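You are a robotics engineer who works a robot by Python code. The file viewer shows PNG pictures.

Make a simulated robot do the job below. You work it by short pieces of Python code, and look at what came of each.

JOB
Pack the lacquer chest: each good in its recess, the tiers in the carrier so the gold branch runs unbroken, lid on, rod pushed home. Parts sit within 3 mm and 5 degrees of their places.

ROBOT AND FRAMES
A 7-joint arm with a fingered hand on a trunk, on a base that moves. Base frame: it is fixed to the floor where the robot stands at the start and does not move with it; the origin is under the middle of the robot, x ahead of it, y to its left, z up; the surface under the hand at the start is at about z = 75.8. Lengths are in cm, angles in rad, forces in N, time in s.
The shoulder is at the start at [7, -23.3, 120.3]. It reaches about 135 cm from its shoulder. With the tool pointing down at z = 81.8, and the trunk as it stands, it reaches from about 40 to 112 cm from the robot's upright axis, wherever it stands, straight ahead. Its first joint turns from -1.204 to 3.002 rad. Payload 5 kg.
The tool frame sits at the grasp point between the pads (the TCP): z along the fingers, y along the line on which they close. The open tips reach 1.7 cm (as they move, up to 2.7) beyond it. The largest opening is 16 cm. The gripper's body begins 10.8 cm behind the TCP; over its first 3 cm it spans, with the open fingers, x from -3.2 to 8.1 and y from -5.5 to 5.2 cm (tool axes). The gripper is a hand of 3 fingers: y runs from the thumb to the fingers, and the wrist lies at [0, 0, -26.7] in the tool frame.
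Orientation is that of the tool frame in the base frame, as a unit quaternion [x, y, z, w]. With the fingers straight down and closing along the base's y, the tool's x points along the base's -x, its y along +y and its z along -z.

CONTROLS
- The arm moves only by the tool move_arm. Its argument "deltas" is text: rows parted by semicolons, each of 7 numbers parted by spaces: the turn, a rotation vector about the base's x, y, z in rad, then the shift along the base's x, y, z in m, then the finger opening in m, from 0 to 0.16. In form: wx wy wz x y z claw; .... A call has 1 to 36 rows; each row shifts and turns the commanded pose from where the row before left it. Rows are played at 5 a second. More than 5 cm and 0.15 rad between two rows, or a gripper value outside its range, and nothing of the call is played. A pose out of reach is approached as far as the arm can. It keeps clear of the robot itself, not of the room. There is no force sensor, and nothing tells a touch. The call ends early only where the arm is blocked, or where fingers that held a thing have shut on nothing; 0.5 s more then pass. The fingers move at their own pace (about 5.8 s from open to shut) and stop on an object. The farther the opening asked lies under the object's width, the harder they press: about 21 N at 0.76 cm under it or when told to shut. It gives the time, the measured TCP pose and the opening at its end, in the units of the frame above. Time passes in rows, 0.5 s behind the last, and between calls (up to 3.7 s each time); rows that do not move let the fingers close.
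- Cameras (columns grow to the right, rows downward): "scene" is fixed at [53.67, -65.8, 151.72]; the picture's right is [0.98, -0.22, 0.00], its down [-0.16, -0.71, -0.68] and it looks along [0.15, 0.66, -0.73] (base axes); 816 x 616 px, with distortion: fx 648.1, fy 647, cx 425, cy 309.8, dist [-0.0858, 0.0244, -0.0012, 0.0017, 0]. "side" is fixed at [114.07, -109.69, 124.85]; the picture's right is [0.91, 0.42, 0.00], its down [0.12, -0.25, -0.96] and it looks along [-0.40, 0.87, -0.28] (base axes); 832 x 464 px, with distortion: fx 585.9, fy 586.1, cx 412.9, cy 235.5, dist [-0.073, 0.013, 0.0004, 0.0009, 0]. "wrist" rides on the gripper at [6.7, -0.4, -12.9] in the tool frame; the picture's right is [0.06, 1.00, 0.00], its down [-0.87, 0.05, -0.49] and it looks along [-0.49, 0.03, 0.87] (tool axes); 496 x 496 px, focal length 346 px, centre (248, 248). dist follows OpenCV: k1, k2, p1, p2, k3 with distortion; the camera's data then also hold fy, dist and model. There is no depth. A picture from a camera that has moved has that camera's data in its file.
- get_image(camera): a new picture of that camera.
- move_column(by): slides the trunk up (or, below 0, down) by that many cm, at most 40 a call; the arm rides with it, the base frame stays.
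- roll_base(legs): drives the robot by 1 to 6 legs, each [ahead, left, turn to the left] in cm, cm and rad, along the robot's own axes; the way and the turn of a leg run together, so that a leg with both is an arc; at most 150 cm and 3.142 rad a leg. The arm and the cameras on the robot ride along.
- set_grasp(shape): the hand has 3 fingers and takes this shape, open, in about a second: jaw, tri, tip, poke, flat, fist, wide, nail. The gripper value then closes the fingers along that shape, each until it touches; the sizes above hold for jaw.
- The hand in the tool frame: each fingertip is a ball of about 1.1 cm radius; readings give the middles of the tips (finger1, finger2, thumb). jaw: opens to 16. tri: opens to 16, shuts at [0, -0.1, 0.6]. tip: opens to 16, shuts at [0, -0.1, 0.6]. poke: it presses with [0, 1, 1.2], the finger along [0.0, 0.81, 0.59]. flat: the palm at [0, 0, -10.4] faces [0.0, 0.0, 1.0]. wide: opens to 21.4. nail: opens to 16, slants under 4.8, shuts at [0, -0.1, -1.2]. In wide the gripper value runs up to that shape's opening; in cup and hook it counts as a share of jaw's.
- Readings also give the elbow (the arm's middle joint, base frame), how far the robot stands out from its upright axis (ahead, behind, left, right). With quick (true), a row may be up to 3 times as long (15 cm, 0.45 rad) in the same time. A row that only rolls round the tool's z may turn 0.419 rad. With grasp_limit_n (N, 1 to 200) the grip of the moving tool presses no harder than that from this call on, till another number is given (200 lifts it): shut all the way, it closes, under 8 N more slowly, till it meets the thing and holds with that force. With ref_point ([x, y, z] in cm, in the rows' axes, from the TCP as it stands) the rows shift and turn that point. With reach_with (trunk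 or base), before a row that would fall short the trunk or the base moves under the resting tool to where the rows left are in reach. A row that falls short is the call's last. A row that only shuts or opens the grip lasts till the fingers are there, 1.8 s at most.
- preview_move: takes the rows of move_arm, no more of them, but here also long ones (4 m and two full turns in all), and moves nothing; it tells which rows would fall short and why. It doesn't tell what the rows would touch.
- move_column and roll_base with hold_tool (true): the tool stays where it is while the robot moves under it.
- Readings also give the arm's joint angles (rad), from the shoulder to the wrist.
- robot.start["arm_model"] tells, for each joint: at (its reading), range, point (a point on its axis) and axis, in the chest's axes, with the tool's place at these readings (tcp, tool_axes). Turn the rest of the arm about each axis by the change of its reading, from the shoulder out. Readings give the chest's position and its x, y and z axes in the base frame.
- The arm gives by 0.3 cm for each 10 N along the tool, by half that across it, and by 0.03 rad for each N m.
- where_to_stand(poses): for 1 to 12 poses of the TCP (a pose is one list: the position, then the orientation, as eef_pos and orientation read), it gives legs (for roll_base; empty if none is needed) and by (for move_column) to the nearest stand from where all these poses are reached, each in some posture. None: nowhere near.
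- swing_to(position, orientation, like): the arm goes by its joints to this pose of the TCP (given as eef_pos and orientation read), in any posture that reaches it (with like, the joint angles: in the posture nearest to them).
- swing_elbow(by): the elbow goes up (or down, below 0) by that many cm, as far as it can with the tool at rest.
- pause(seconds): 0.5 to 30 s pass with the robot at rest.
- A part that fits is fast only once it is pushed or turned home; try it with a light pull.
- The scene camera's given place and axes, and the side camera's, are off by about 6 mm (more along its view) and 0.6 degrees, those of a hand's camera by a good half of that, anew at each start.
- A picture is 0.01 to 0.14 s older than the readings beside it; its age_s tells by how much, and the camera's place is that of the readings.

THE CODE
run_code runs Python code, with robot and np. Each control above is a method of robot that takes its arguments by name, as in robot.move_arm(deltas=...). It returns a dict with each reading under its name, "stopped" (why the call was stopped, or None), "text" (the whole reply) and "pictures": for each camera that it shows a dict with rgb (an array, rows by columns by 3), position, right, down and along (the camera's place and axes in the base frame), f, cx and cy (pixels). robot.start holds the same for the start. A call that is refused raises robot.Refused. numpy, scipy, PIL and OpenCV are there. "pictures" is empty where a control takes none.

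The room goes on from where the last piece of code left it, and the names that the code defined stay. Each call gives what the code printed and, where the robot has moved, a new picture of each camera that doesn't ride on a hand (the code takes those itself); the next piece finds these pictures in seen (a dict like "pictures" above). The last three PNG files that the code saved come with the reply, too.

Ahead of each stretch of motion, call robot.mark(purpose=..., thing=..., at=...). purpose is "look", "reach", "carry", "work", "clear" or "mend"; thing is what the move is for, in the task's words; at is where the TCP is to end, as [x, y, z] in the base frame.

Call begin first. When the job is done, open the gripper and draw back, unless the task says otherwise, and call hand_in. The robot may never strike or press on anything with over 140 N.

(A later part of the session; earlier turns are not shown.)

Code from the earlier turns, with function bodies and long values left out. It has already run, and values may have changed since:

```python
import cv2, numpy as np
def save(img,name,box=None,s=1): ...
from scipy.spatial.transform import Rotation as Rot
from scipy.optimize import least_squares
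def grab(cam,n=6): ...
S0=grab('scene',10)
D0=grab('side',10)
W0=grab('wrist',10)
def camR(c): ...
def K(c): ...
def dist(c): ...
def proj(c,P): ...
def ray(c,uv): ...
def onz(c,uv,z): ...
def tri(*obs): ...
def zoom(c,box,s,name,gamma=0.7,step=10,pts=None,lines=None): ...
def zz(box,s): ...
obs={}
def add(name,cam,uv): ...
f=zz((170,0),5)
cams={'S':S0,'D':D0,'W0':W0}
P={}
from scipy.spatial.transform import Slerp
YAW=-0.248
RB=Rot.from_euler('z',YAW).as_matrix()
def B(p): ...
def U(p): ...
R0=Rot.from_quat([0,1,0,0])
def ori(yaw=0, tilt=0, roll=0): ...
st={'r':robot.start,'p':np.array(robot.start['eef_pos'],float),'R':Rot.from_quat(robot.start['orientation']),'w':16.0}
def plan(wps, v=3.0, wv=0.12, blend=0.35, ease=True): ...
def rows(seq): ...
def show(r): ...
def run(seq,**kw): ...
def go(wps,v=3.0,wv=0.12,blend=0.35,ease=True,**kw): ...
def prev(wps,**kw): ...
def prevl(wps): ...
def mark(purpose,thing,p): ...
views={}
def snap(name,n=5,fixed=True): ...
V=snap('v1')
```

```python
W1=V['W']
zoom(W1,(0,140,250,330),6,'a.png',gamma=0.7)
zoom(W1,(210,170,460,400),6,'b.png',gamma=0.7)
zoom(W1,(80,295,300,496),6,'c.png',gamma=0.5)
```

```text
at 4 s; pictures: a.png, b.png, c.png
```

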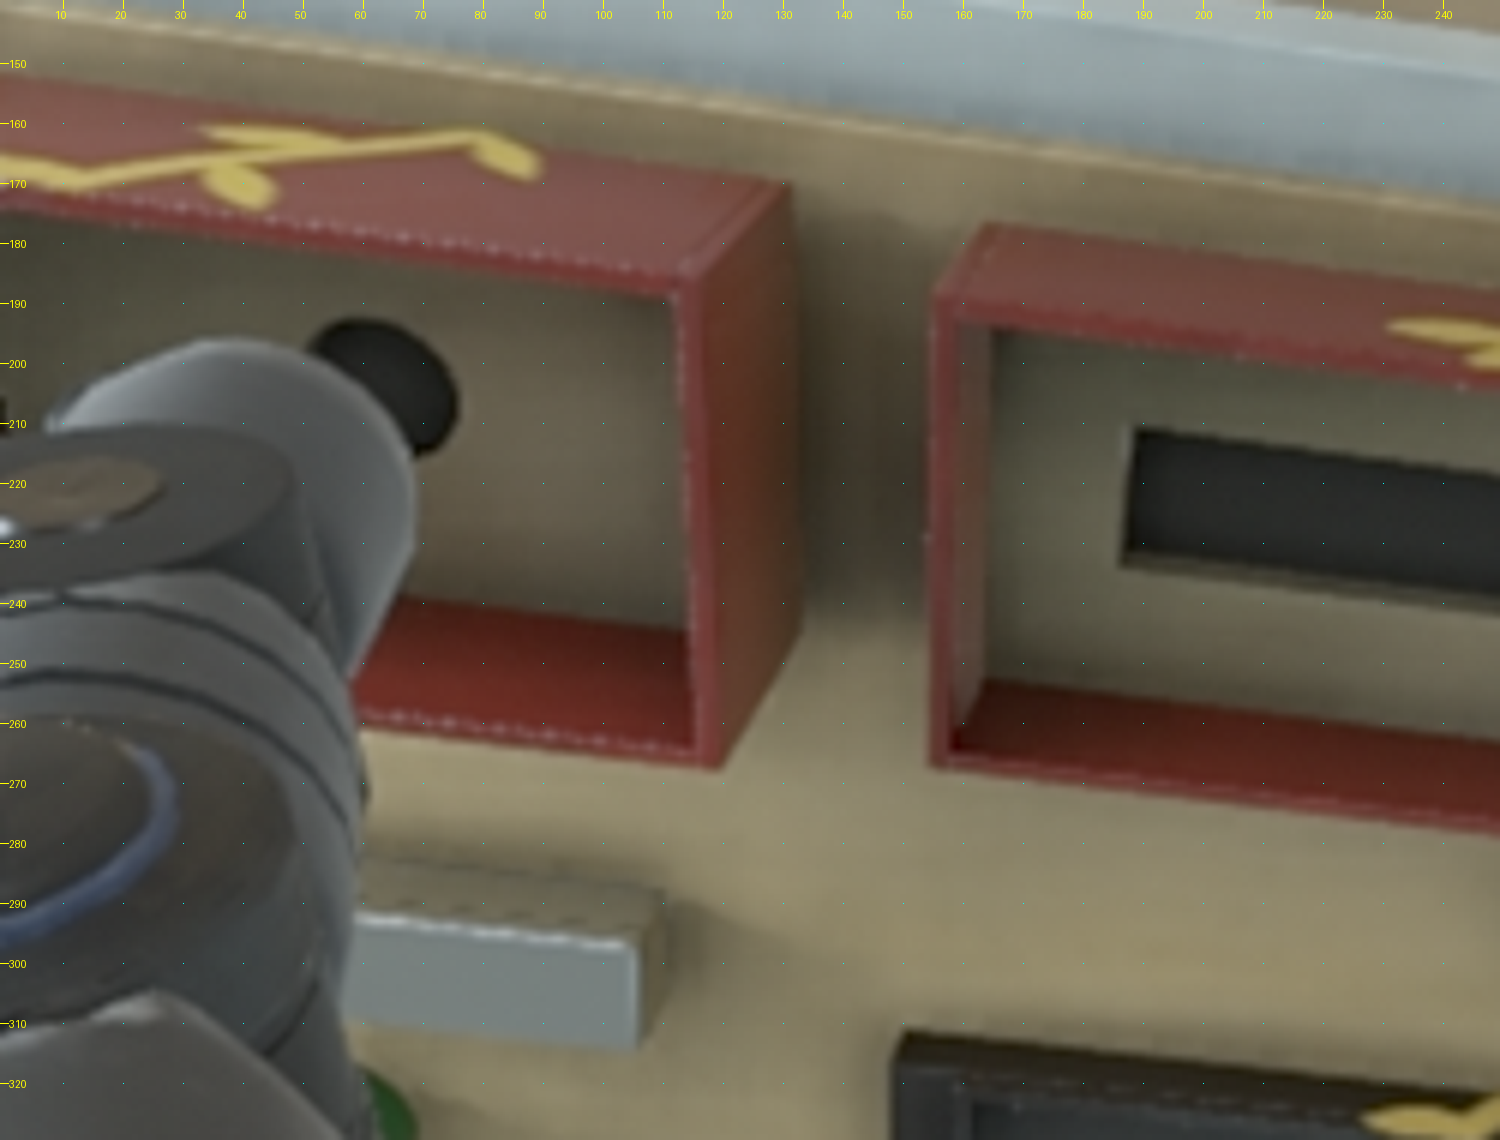

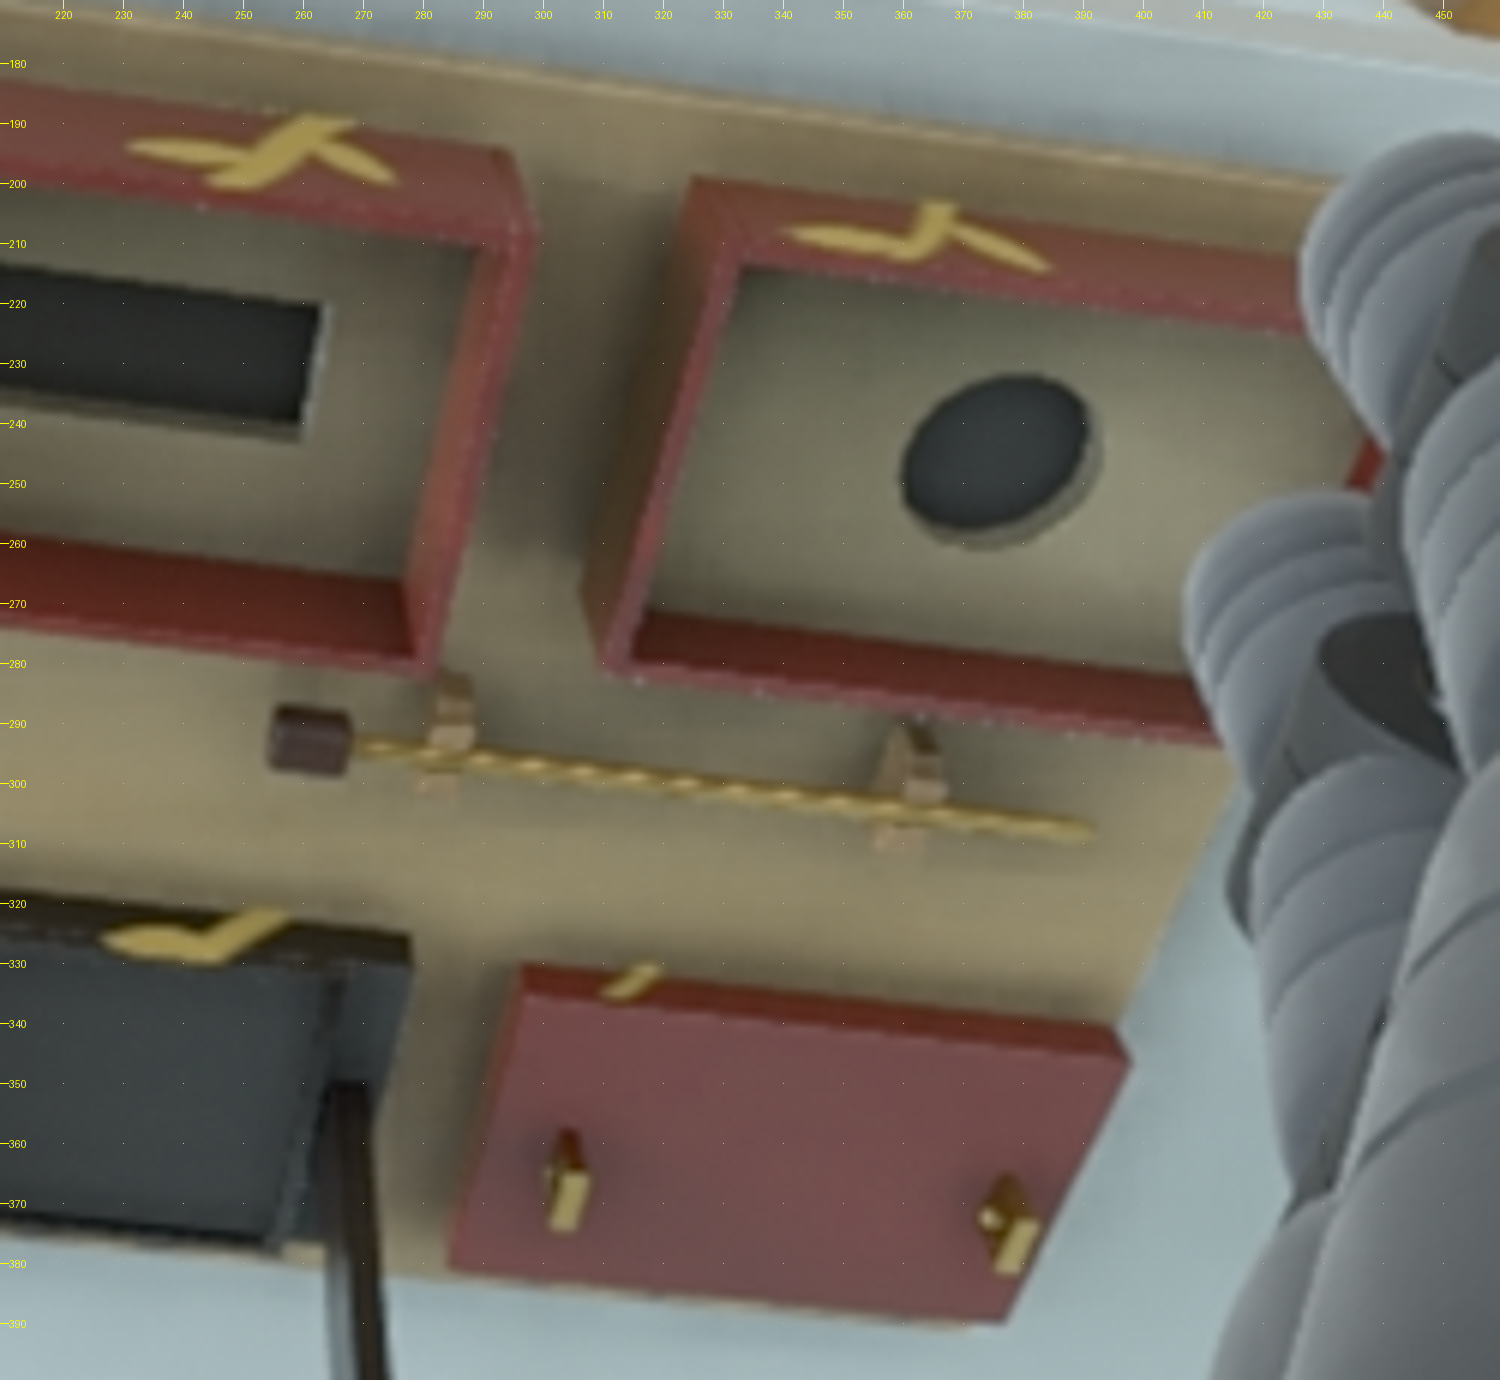

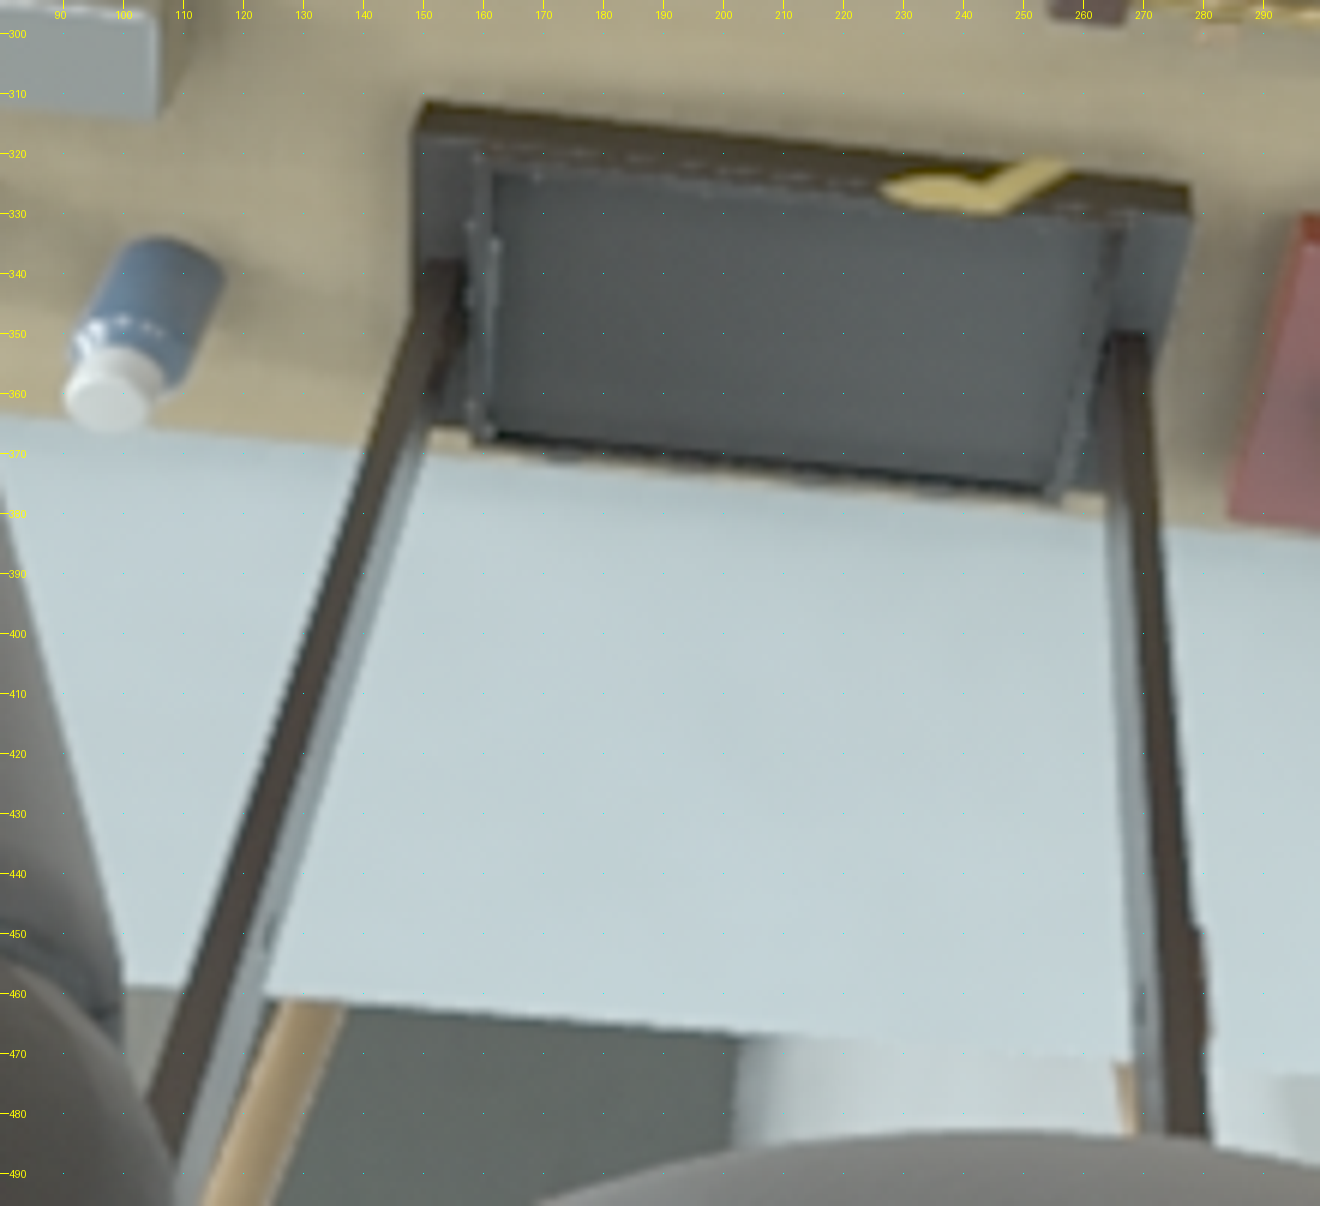

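```python
f=zz((0,140),6)
for n,p in {'Ab-+':(792,184),'At-+':(698,277),'At++':(723,771),'Ab++':(804,630),'Bb--':(985,222),'Bt--':(934,289),'Bt+-':(927,768),'Xt++':(641,1050),'Xt-+':(637,941),'Kb--':(903,1030)}.items(): add(n,'W1',f(*p))
f=zz((210,170),6)
for n,p in {'Bb-+':(513,149),'Bt-+':(538,231),'Bt++':(433,680),'Cb--':(694,175),'Ct+-':(602,675),'rodtip':(1098,831),'Lb--':(521,962),'Lb-+':(1113,1026),'Lt-+':(1133,1061),'Lt++':(1006,1324),'Lt+-':(445,1267),'Kb-+':(411,934)}.items(): add(n,'W1',f(*p))
f=zz((80,295),6)
add('cap','W1',f(107,400))
par={};sig={}
def dp(n,v,s): par[n]=float(v);sig[n]=(float(v),s)
for c,(a,b) in {'S':(0.7,0.012),'D':(0.7,0.012),'W':(0.4,0.007)}.items():
    for k in range(3): dp(f'{c}p{k}',0,a);dp(f'{c}r{k}',0,b)
    dp(c+'f',0,0.003)
for o,(u,v,h) in {'A':(57.7,-7.5,6),'B':(58,13.7,4.7),'C':(58.3,34.5,3.6),'L':(81,34.5,1.4),'K':(80.5,13.6,1.3),'X':(72.8,-7.5,2.5),'M':(70,13,0.8)}.items():
    dp(o+'u',u,5);dp(o+'v',v,5);dp(o+'a',0,0.2);dp(o+'h',h,2)
for n,v in dict(z0=75.8,foot=0.5,TW=11,TL=17,KL=20.4,XW=3.4,XL=10,MW=38,ML=61,Nu=80.1,Nv=-11.7,Nh=2.5,Ou=82.3,Ov=-3.4,Oh=5,hz=19.3,Pin=9,Pout=10,Ru=69,Rv=39,Rz=2).items(): dp(n,v,3)
def Rz(a): c,s=np.cos(a),np.sin(a);return np.array([[c,-s,0],[s,c,0],[0,0,1]])
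def loc(p,o,x): return np.array(x,float)@Rz(p[o+'a']).T+[p[o+'u'],p[o+'v'],p['z0']]
def point(p,n):
    if n=='tin': return np.array([p['Nu'],p['Nv'],p['z0']+p['Nh']])
    if n=='cap': return np.array([p['Ou'],p['Ov'],p['z0']+p['Oh']])
    if n=='rodtip': return np.array([p['Ru'],p['Rv'],p['z0']+p['Rz']])
    if n=='hole-': return loc(p,'K',[0,-p['Pout'],p['hz']])
    if n=='hole+': return loc(p,'K',[0,p['Pin'],p['hz']])
    if n[:3]=='eye': return None
    o=n[0];su=1 if n[2]=='+' else -1;sv=1 if n[3]=='+' else -1;t=n[1]=='t'
    if o in 'ABCL': return loc(p,o,[su*p['TW']/2,sv*p['TL']/2,p['foot']+t*p[o+'h']])
    if o=='K': return loc(p,o,[su*p['TW']/2,sv*p['KL']/2,t*p['Kh']])
    if o=='X': return loc(p,o,[su*p['XW']/2,sv*p['XL']/2,t*p['Xh']])
    if o=='M': return loc(p,o,[su*p['MW']/2,sv*p['ML']/2,0])
def cam(vn,k,p=None):
    # corrected camera in (u,v,z) frame
    p=p or par;c=dict(views[vn][k]);M=camR(c)
    pos=c['position']+M.T@np.array([p[f'{k}p{i}'] for i in range(3)])
    M=Rot.from_rotvec([p[f'{k}r{i}'] for i in range(3)]).as_matrix()@M
    if k=='W' and vn+'p0' in p:
        pos=pos+np.array([p[f'{vn}p{i}'] for i in range(3)]);M=Rot.from_rotvec([p[f'{vn}r{i}'] for i in range(3)]).as_matrix()@M
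    M=M@RB
    c.update(position=U(pos),right=M[0],down=M[1],along=M[2],cx=c['cx']-.5,cy=c['cy']-.5,fy=c.get('fy',c['f'])*(1+p[k+'f']),f=c['f']*(1+p[k+'f']))
    return c
def addview(vn):
    for k in range(3): dp(f'{vn}p{k}',0,0.04);dp(f'{vn}r{k}',0,0.0015)
addview('v0');addview('v1')
cn={'S':('v0','S'),'D':('v0','D'),'W0':('v0','W'),'W1':('v1','W')}
def solve(resf,names=None,loss='soft_l1'):
    names=names or list(par)
    def F(x):
        p=dict(par);p.update(zip(names,x))
        return np.concatenate([resf(p),[(p[n]-sig[n][0])/sig[n][1] for n in names]])
    s=least_squares(F,[par[n] for n in names],loss=loss,x_scale=[min(sig[n][1],1) for n in names],max_nfev=30)
    par.update(zip(names,s.x));sd=np.sqrt(np.diag(np.linalg.pinv(s.jac.T@s.jac)))
    return dict(zip(names,sd)),s
def ptres(p):
    cs={k:cam(*v,p) for k,v in cn.items()};r=[]
    for n,o in obs.items():
        X=point(p,n)
        if X is None: continue
        for c,uv in o.items(): r.append((proj(cs[c],X)[0]-uv)/0.5)
    return np.concatenate(r)
sd,s=solve(ptres)
print(np.sqrt(np.mean(ptres(par)**2))*.5)
def pp(sd): print('  '.join(f'{n}={par[n]:.3f}({sd[n]:.3f})' for n in sd))
pp(sd)
```

```text
0.30465974582606226
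Sp0=0.208(0.391)  Sr0=0.005(0.002)  Sp1=0.264(0.401)  Sr1=-0.013(0.003)  Sp2=-0.558(0.495)  Sr2=-0.004(0.003)  Sf=-0.000(0.003)  Dp0=0.023(0.481)  Dr0=0.004(0.002)  Dp1=0.336(0.422)  Dr1=-0.002(0.003)  Dp2=0.335(0.595)  Dr2=-0.003(0.002)  Df=0.000(0.003)  Wp0=0.320(0.346)  Wr0=0.000(0.003)  Wp1=-0.052(0.309)  Wr1=0.001(0.003)  Wp2=-0.097(0.338)  Wr2=0.002(0.003)  Wf=-0.001(0.003)  Au=58.929(0.313)  Av=-8.130(0.371)  Aa=-0.013(0.004)  Ah=5.899(0.062)  Bu=59.490(0.303)  Bv=12.698(0.349)  Ba=-0.013(0.004)  Bh=4.458(0.058)  Cu=59.796(0.304)  Cv=33.582(0.339)  Ca=-0.013(0.004)  Ch=3.429(0.073)  Lu=82.466(0.328)  Lv=34.353(0.353)  La=-0.016(0.004)  Lh=1.273(0.064)  Ku=81.890(0.322)  Kv=12.662(0.362)  Ka=-0.015(0.004)  Kh=1.390(0.075)  Xu=74.118(0.324)  Xv=-8.454(0.380)  Xa=-0.010(0.006)  Xh=2.422(0.079)  Mu=71.439(0.315)  Mv=12.476(0.362)  Ma=-0.015(0.003)  Mh=0.800(2.000)  z0=76.772(0.382)  foot=0.464(0.076)  TW=10.863(0.042)  TL=16.883(0.061)  KL=20.617(0.095)  XW=3.373(0.055)  XL=9.963(0.070)  MW=37.722(0.158)  ML=61.700(0.227)  Nu=81.373(0.338)  Nv=-12.817(0.396)  Nh=2.125(0.124)  Ou=83.615(0.335)  Ov=-4.595(0.385)  Oh=4.660(0.097)  hz=18.767(0.117)  Pin=8.864(0.152)  Pout=9.767(0.126)  Ru=69.749(0.317)  Rv=39.284(0.349)  Rz=1.628(0.133)  v0p0=-0.004(0.040)  v0r0=-0.000(0.001)  v0p1=0.002(0.039)  v0r1=0.000(0.001)  v0p2=0.004(0.038)  v0r2=-0.001(0.001)  v1p0=0.003(0.040)  v1r0=0.000(0.001)  v1p1=-0.000(0.039)  v1r1=-0.000(0.001)  v1p2=-0.003(0.038)  v1r2=0.001(0.002)
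at 4 s; pictures: none, as the robot has not moved
```

```python
# precise tool pose from the wrist camera's data
def toolpose(vn):
    r=views[vn]['r'];return U(r['eef_pos']),RB.T@Rot.from_quat(r['orientation']).as_matrix()
def tips(vn):
    p,R=toolpose(vn);return p+np.array(views[vn]['r']['fingertips'])@R.T
def sphere_sil(c,X,r,n=48):
    d=X-c['position'];L=np.linalg.norm(d);d=d/L
    a=np.cross(c['down'],d);a/=np.linalg.norm(a);b=np.cross(d,a)
    t=np.linspace(0,2*np.pi,n+1);rr=r*np.sqrt(1-r*r/L/L)
    return X-d*r*r/L+rr*(np.outer(np.cos(t),a)+np.outer(np.sin(t),b))
def tiplines(vn,k):
    c=cam(vn,k);return [proj(c,sphere_sil(c,X,r)) for X,r in zip(tips(vn),(1.05,1.05,1.15))]
zoom(views['v1']['W'],(0,170,496,330),3,'a.png',lines=tiplines('v1','W'))
zoom(views['v1']['S'],(130,0,300,240),5,'b.png',lines=tiplines('v1','S'))
zoom(views['v1']['D'],(300,50,400,175),9,'c.png',lines=tiplines('v1','D'))
for vn in views:
    p,R=toolpose(vn);c=views[vn]['W'];print((U(c['position'])-p)@R,camR(c)@RB@R)
```

```text
[  6.845  -0.58  -12.975] [[ 0.064  0.998 -0.002]
 [-0.868  0.055 -0.493]
 [-0.492  0.034  0.87 ]]
[  6.904  -0.575 -12.93 ] [[ 0.061  0.998 -0.001]
 [-0.87   0.053 -0.49 ]
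 [-0.489  0.031  0.872]]
at 4 s; pictures: a.png, b.png, c.png
```

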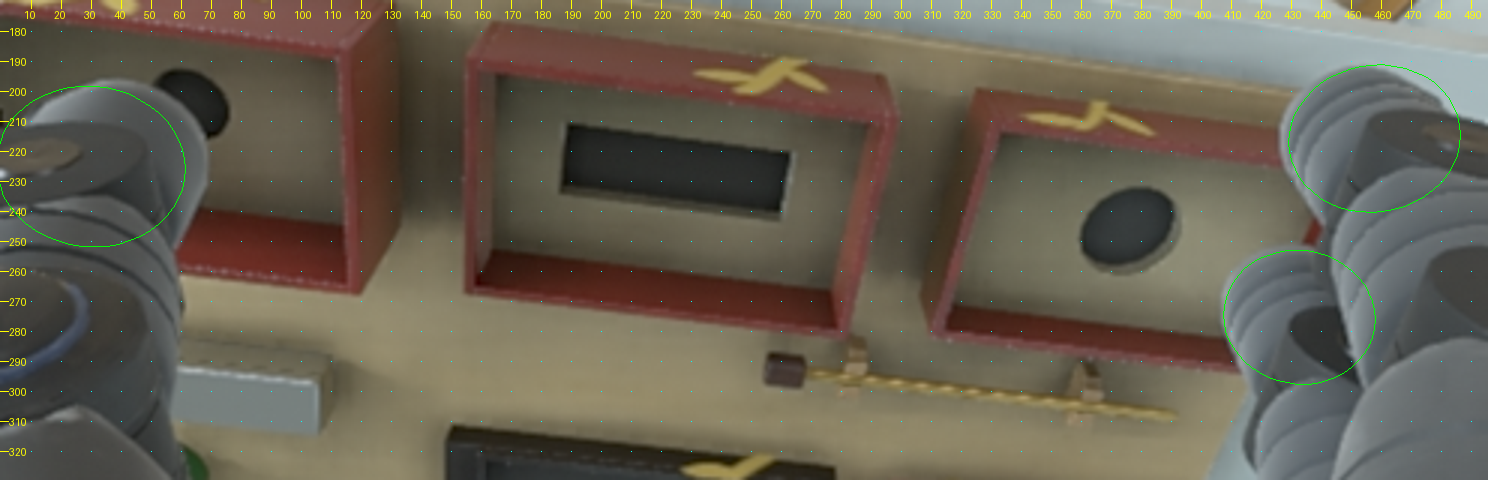

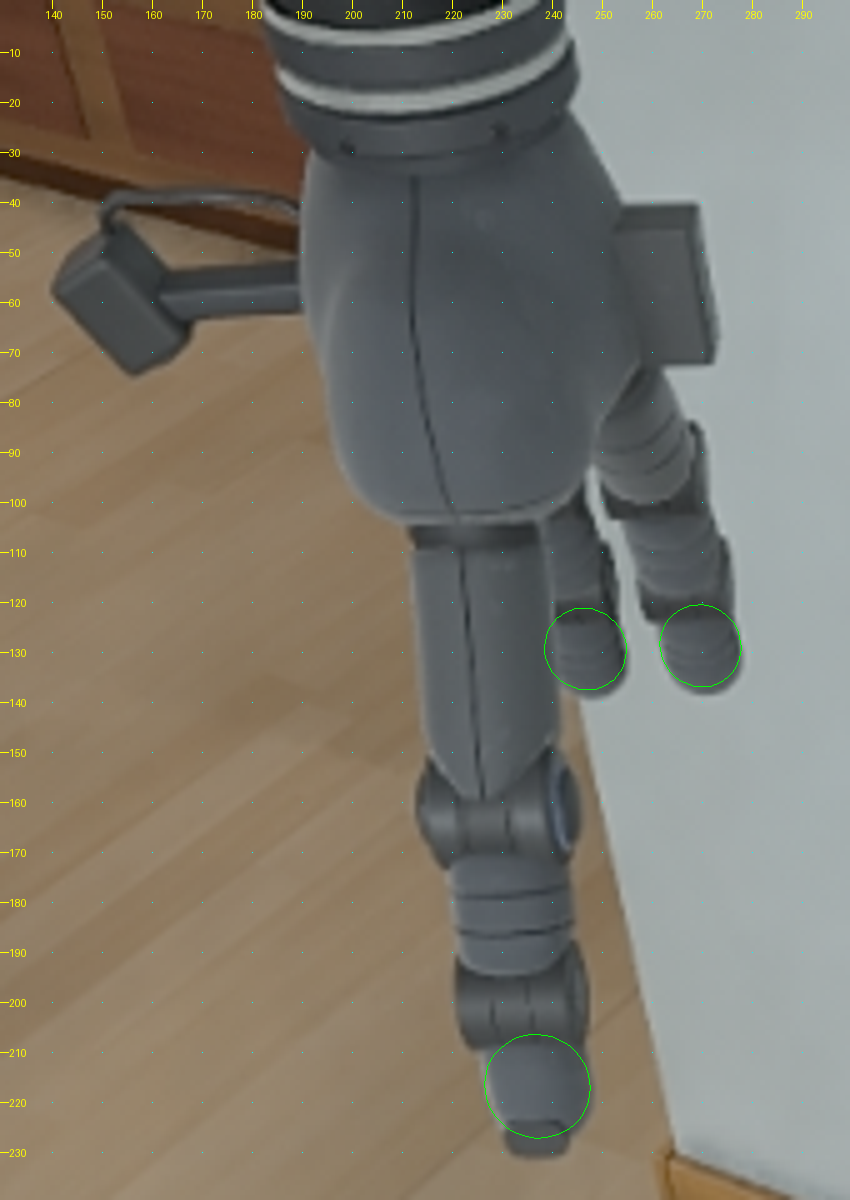

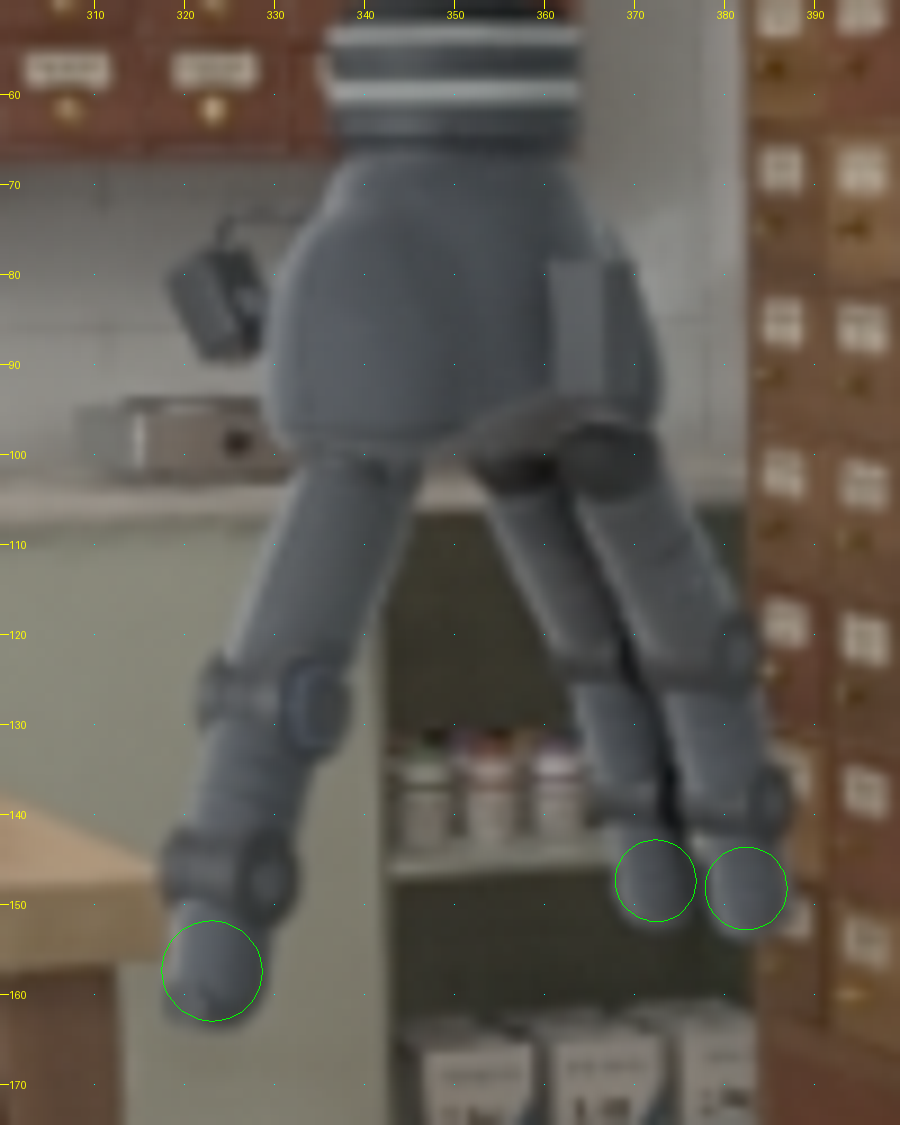

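```python
mark('reach','steel box (good)',(74.1,-8.45,80))
go([((74.1,-8.45,90),ori(np.pi/2-0.012),6)])
V=snap('v2');addview('v2')
zoom(V['W'],(0,0,496,496),2.5,'a.png',step=20,lines=tiplines('v2','W'))
zoom(V['S'],(400,100,600,420),4,'b.png',lines=tiplines('v2','S'))
p,R=toolpose('v2');c=V['W'];print((U(c['position'])-p)@R,camR(c)@RB@R)
```

```text
t 7.9 stopped None uvz [74.033 -8.425 89.98 ] cmd [74.1  -8.45 90.  ] rot err [0.001 0.004 0.001] w 5.76 
 tips [[1.45, 3.96, 0.57], [-1.49, 3.99, 0.65], [0.08, -3.92, 0.39]] q [2.122, 0.73, -2.215, 2.007, -1.175, 0.258, -0.115] elbow [45.41, -58.4, 141.37]
[  6.753  -0.341 -13.057] [[ 0.062  0.998 -0.001]
 [-0.87   0.054 -0.491]
 [-0.49   0.031  0.871]]
at 8 s; pictures: scene, side, a.png, b.png
```

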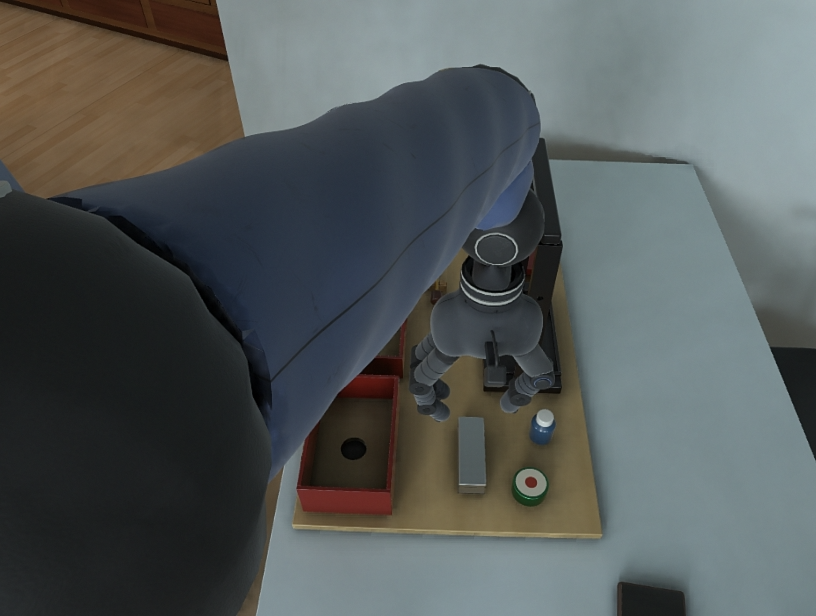

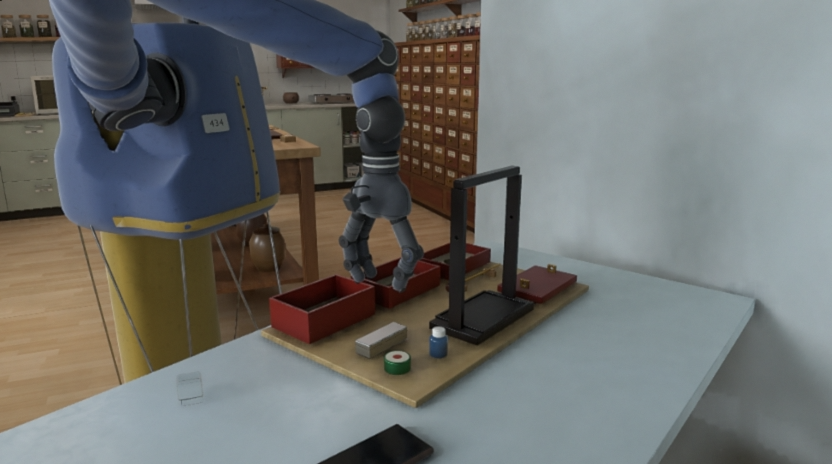

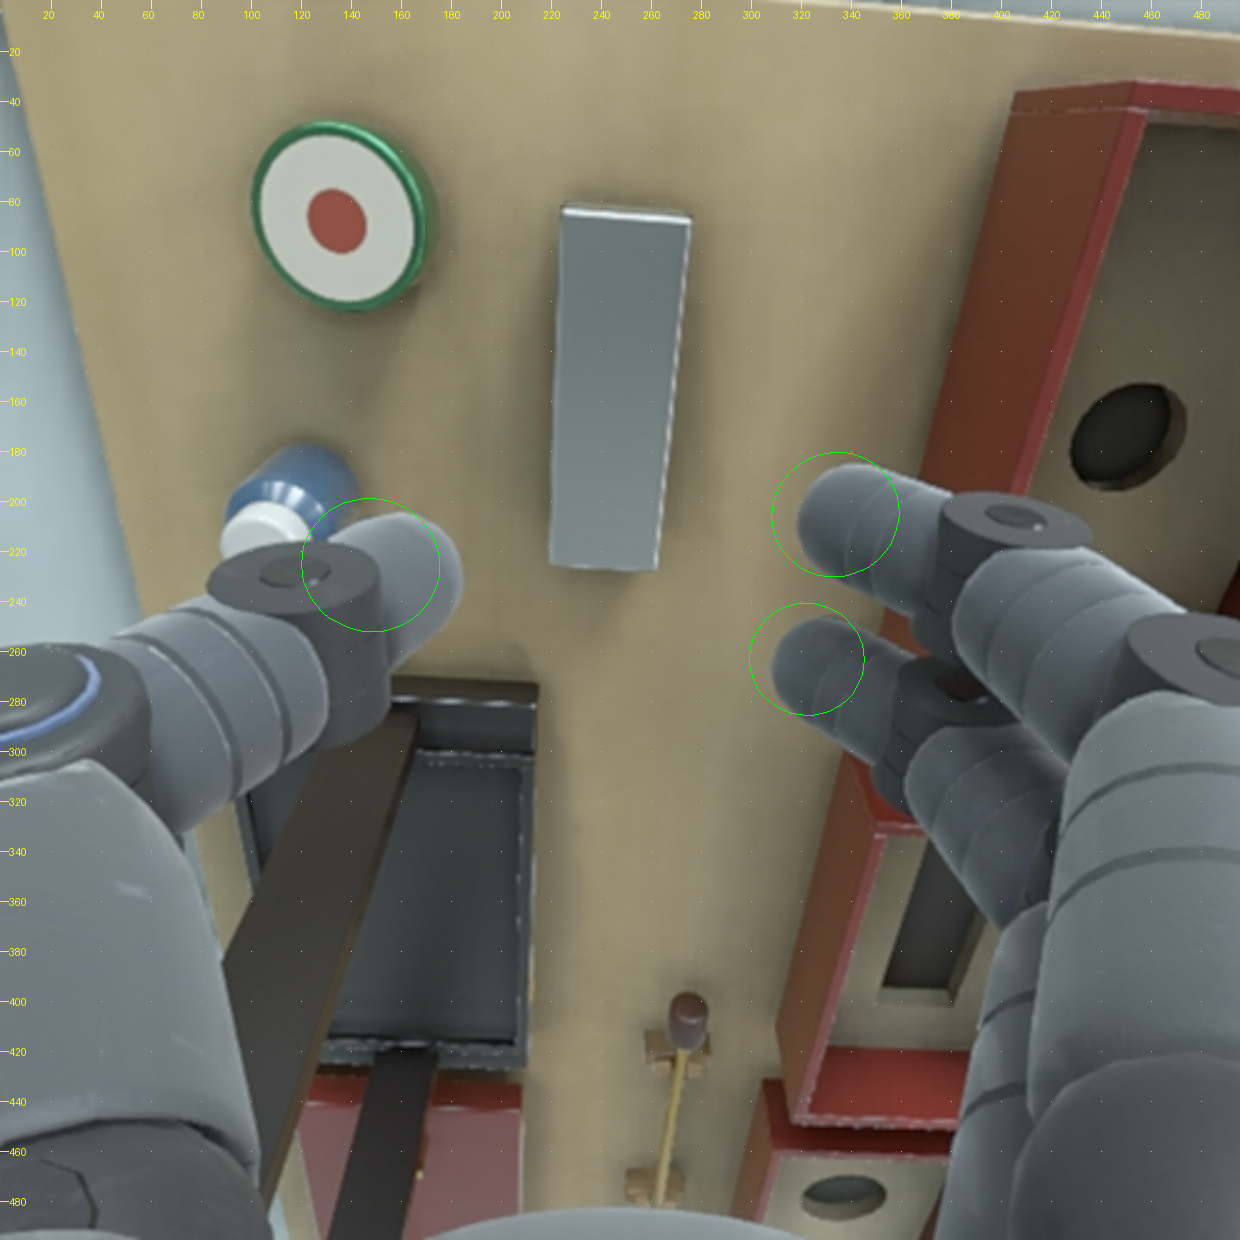

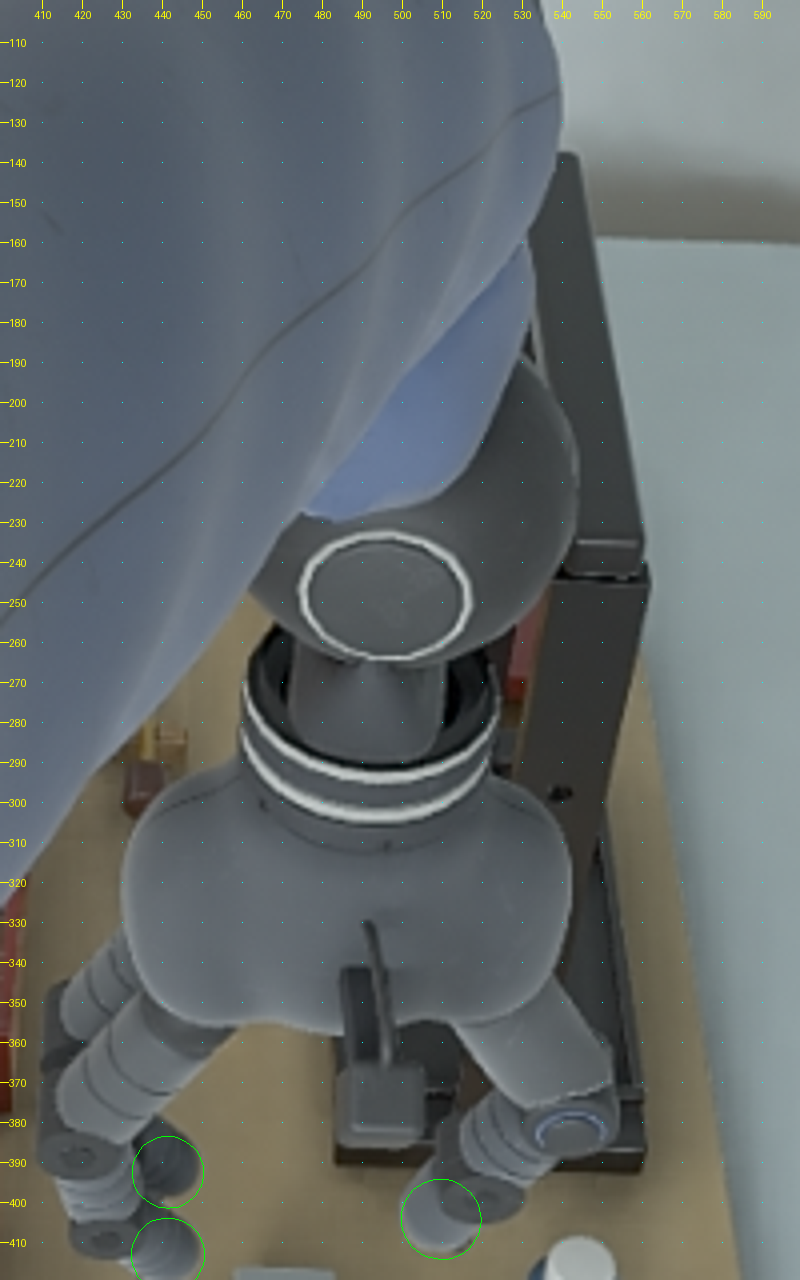

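```python
Wn=grab('wrist',3);print(np.abs(Wn['rgb']-V['W']['rgb']).mean(),Wn['position'],V['W']['position'])
r=robot.preview_move(deltas='0 0 0 0 0 0 0.06');print(r['text'],r.keys())
CT=np.array([6.7,-0.4,-12.9]);CM=np.array([[0.0618,0.9981,-0.001],[-0.8697,0.0535,-0.4907],[-0.4897,0.0312,0.8713]]);u_,s_,v_=np.linalg.svd(CM);CM=u_@v_
def toolpose(vn):
    c=views[vn]['W'];R=RB.T@camR(c).T@CM;return U(c['position'])-R@CT,R
def intool(vn,k,uv,x):
    c=cam(vn,k);p,R=toolpose(vn);o=(c['position']-p)@R;d=ray(c,uv)@R;return o+d*(x-o[0])/d[0]
for n,uv,x in [('f1 dip',(406,206),2.75),('f1 pip',(490,262),2.9),('f2 dip',(383,274),-0.25),('th ip',(117,228),1.35),('th mcp',(-2,274),1.6),('f1 tip',(342,208),1.5),('f2 tip',(329,266),-1.5),('th tip',(160,229),0)]: print(n,intool('v2','W',uv,x))
for n,uv,x in [('f1 dip',(423.5,409),2.75),('f1 pip',(419,388),2.9),('th ip',(520,399),1.35),('th mcp',(542,383),1.6)]: print(n,intool('v2','S',uv,x))
zoom(V['S'],(400,320,570,440),7,'a.png',lines=tiplines('v2','S'))
zoom(V['D'],(330,170,440,300),8,'b.png',lines=tiplines('v2','D'))
zoom(V['W'],(80,160,440,320),4,'c.png',lines=tiplines('v2','W'))
```

```text
2.8016555 [ 68.35 -32.98 103.03] [ 68.35 -32.98 103.03]
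every row is in reach
fingertips at the last pose, as now bent (base frame): [[65.5, -26.8, 89.6], [66.2, -23.9, 89.6], [73.5, -27.3, 89.8]] dict_keys(['stopped', 'text', 'every row is in reach', 'fingertips at the last pose, as now bent (base frame)', 'pictures'])
f1 dip [ 2.75   5.406 -2.345]
f1 pip [ 2.9    5.869 -6.046]
f2 dip [-0.25   5.574 -1.881]
th ip [ 1.35  -4.203 -2.396]
th mcp [ 1.6   -6.029 -5.753]
f1 tip [1.5   4.143 0.253]
f2 tip [-1.5    4.197  0.514]
th tip [ 0.    -3.435  0.349]
f1 dip [ 2.75   5.949 -2.055]
f1 pip [ 2.9    6.456 -6.196]
th ip [ 1.35  -4.704 -2.48 ]
th mcp [ 1.6   -6.621 -5.916]
at 8 s; pictures: scene, side, a.png, b.png, c.png
```

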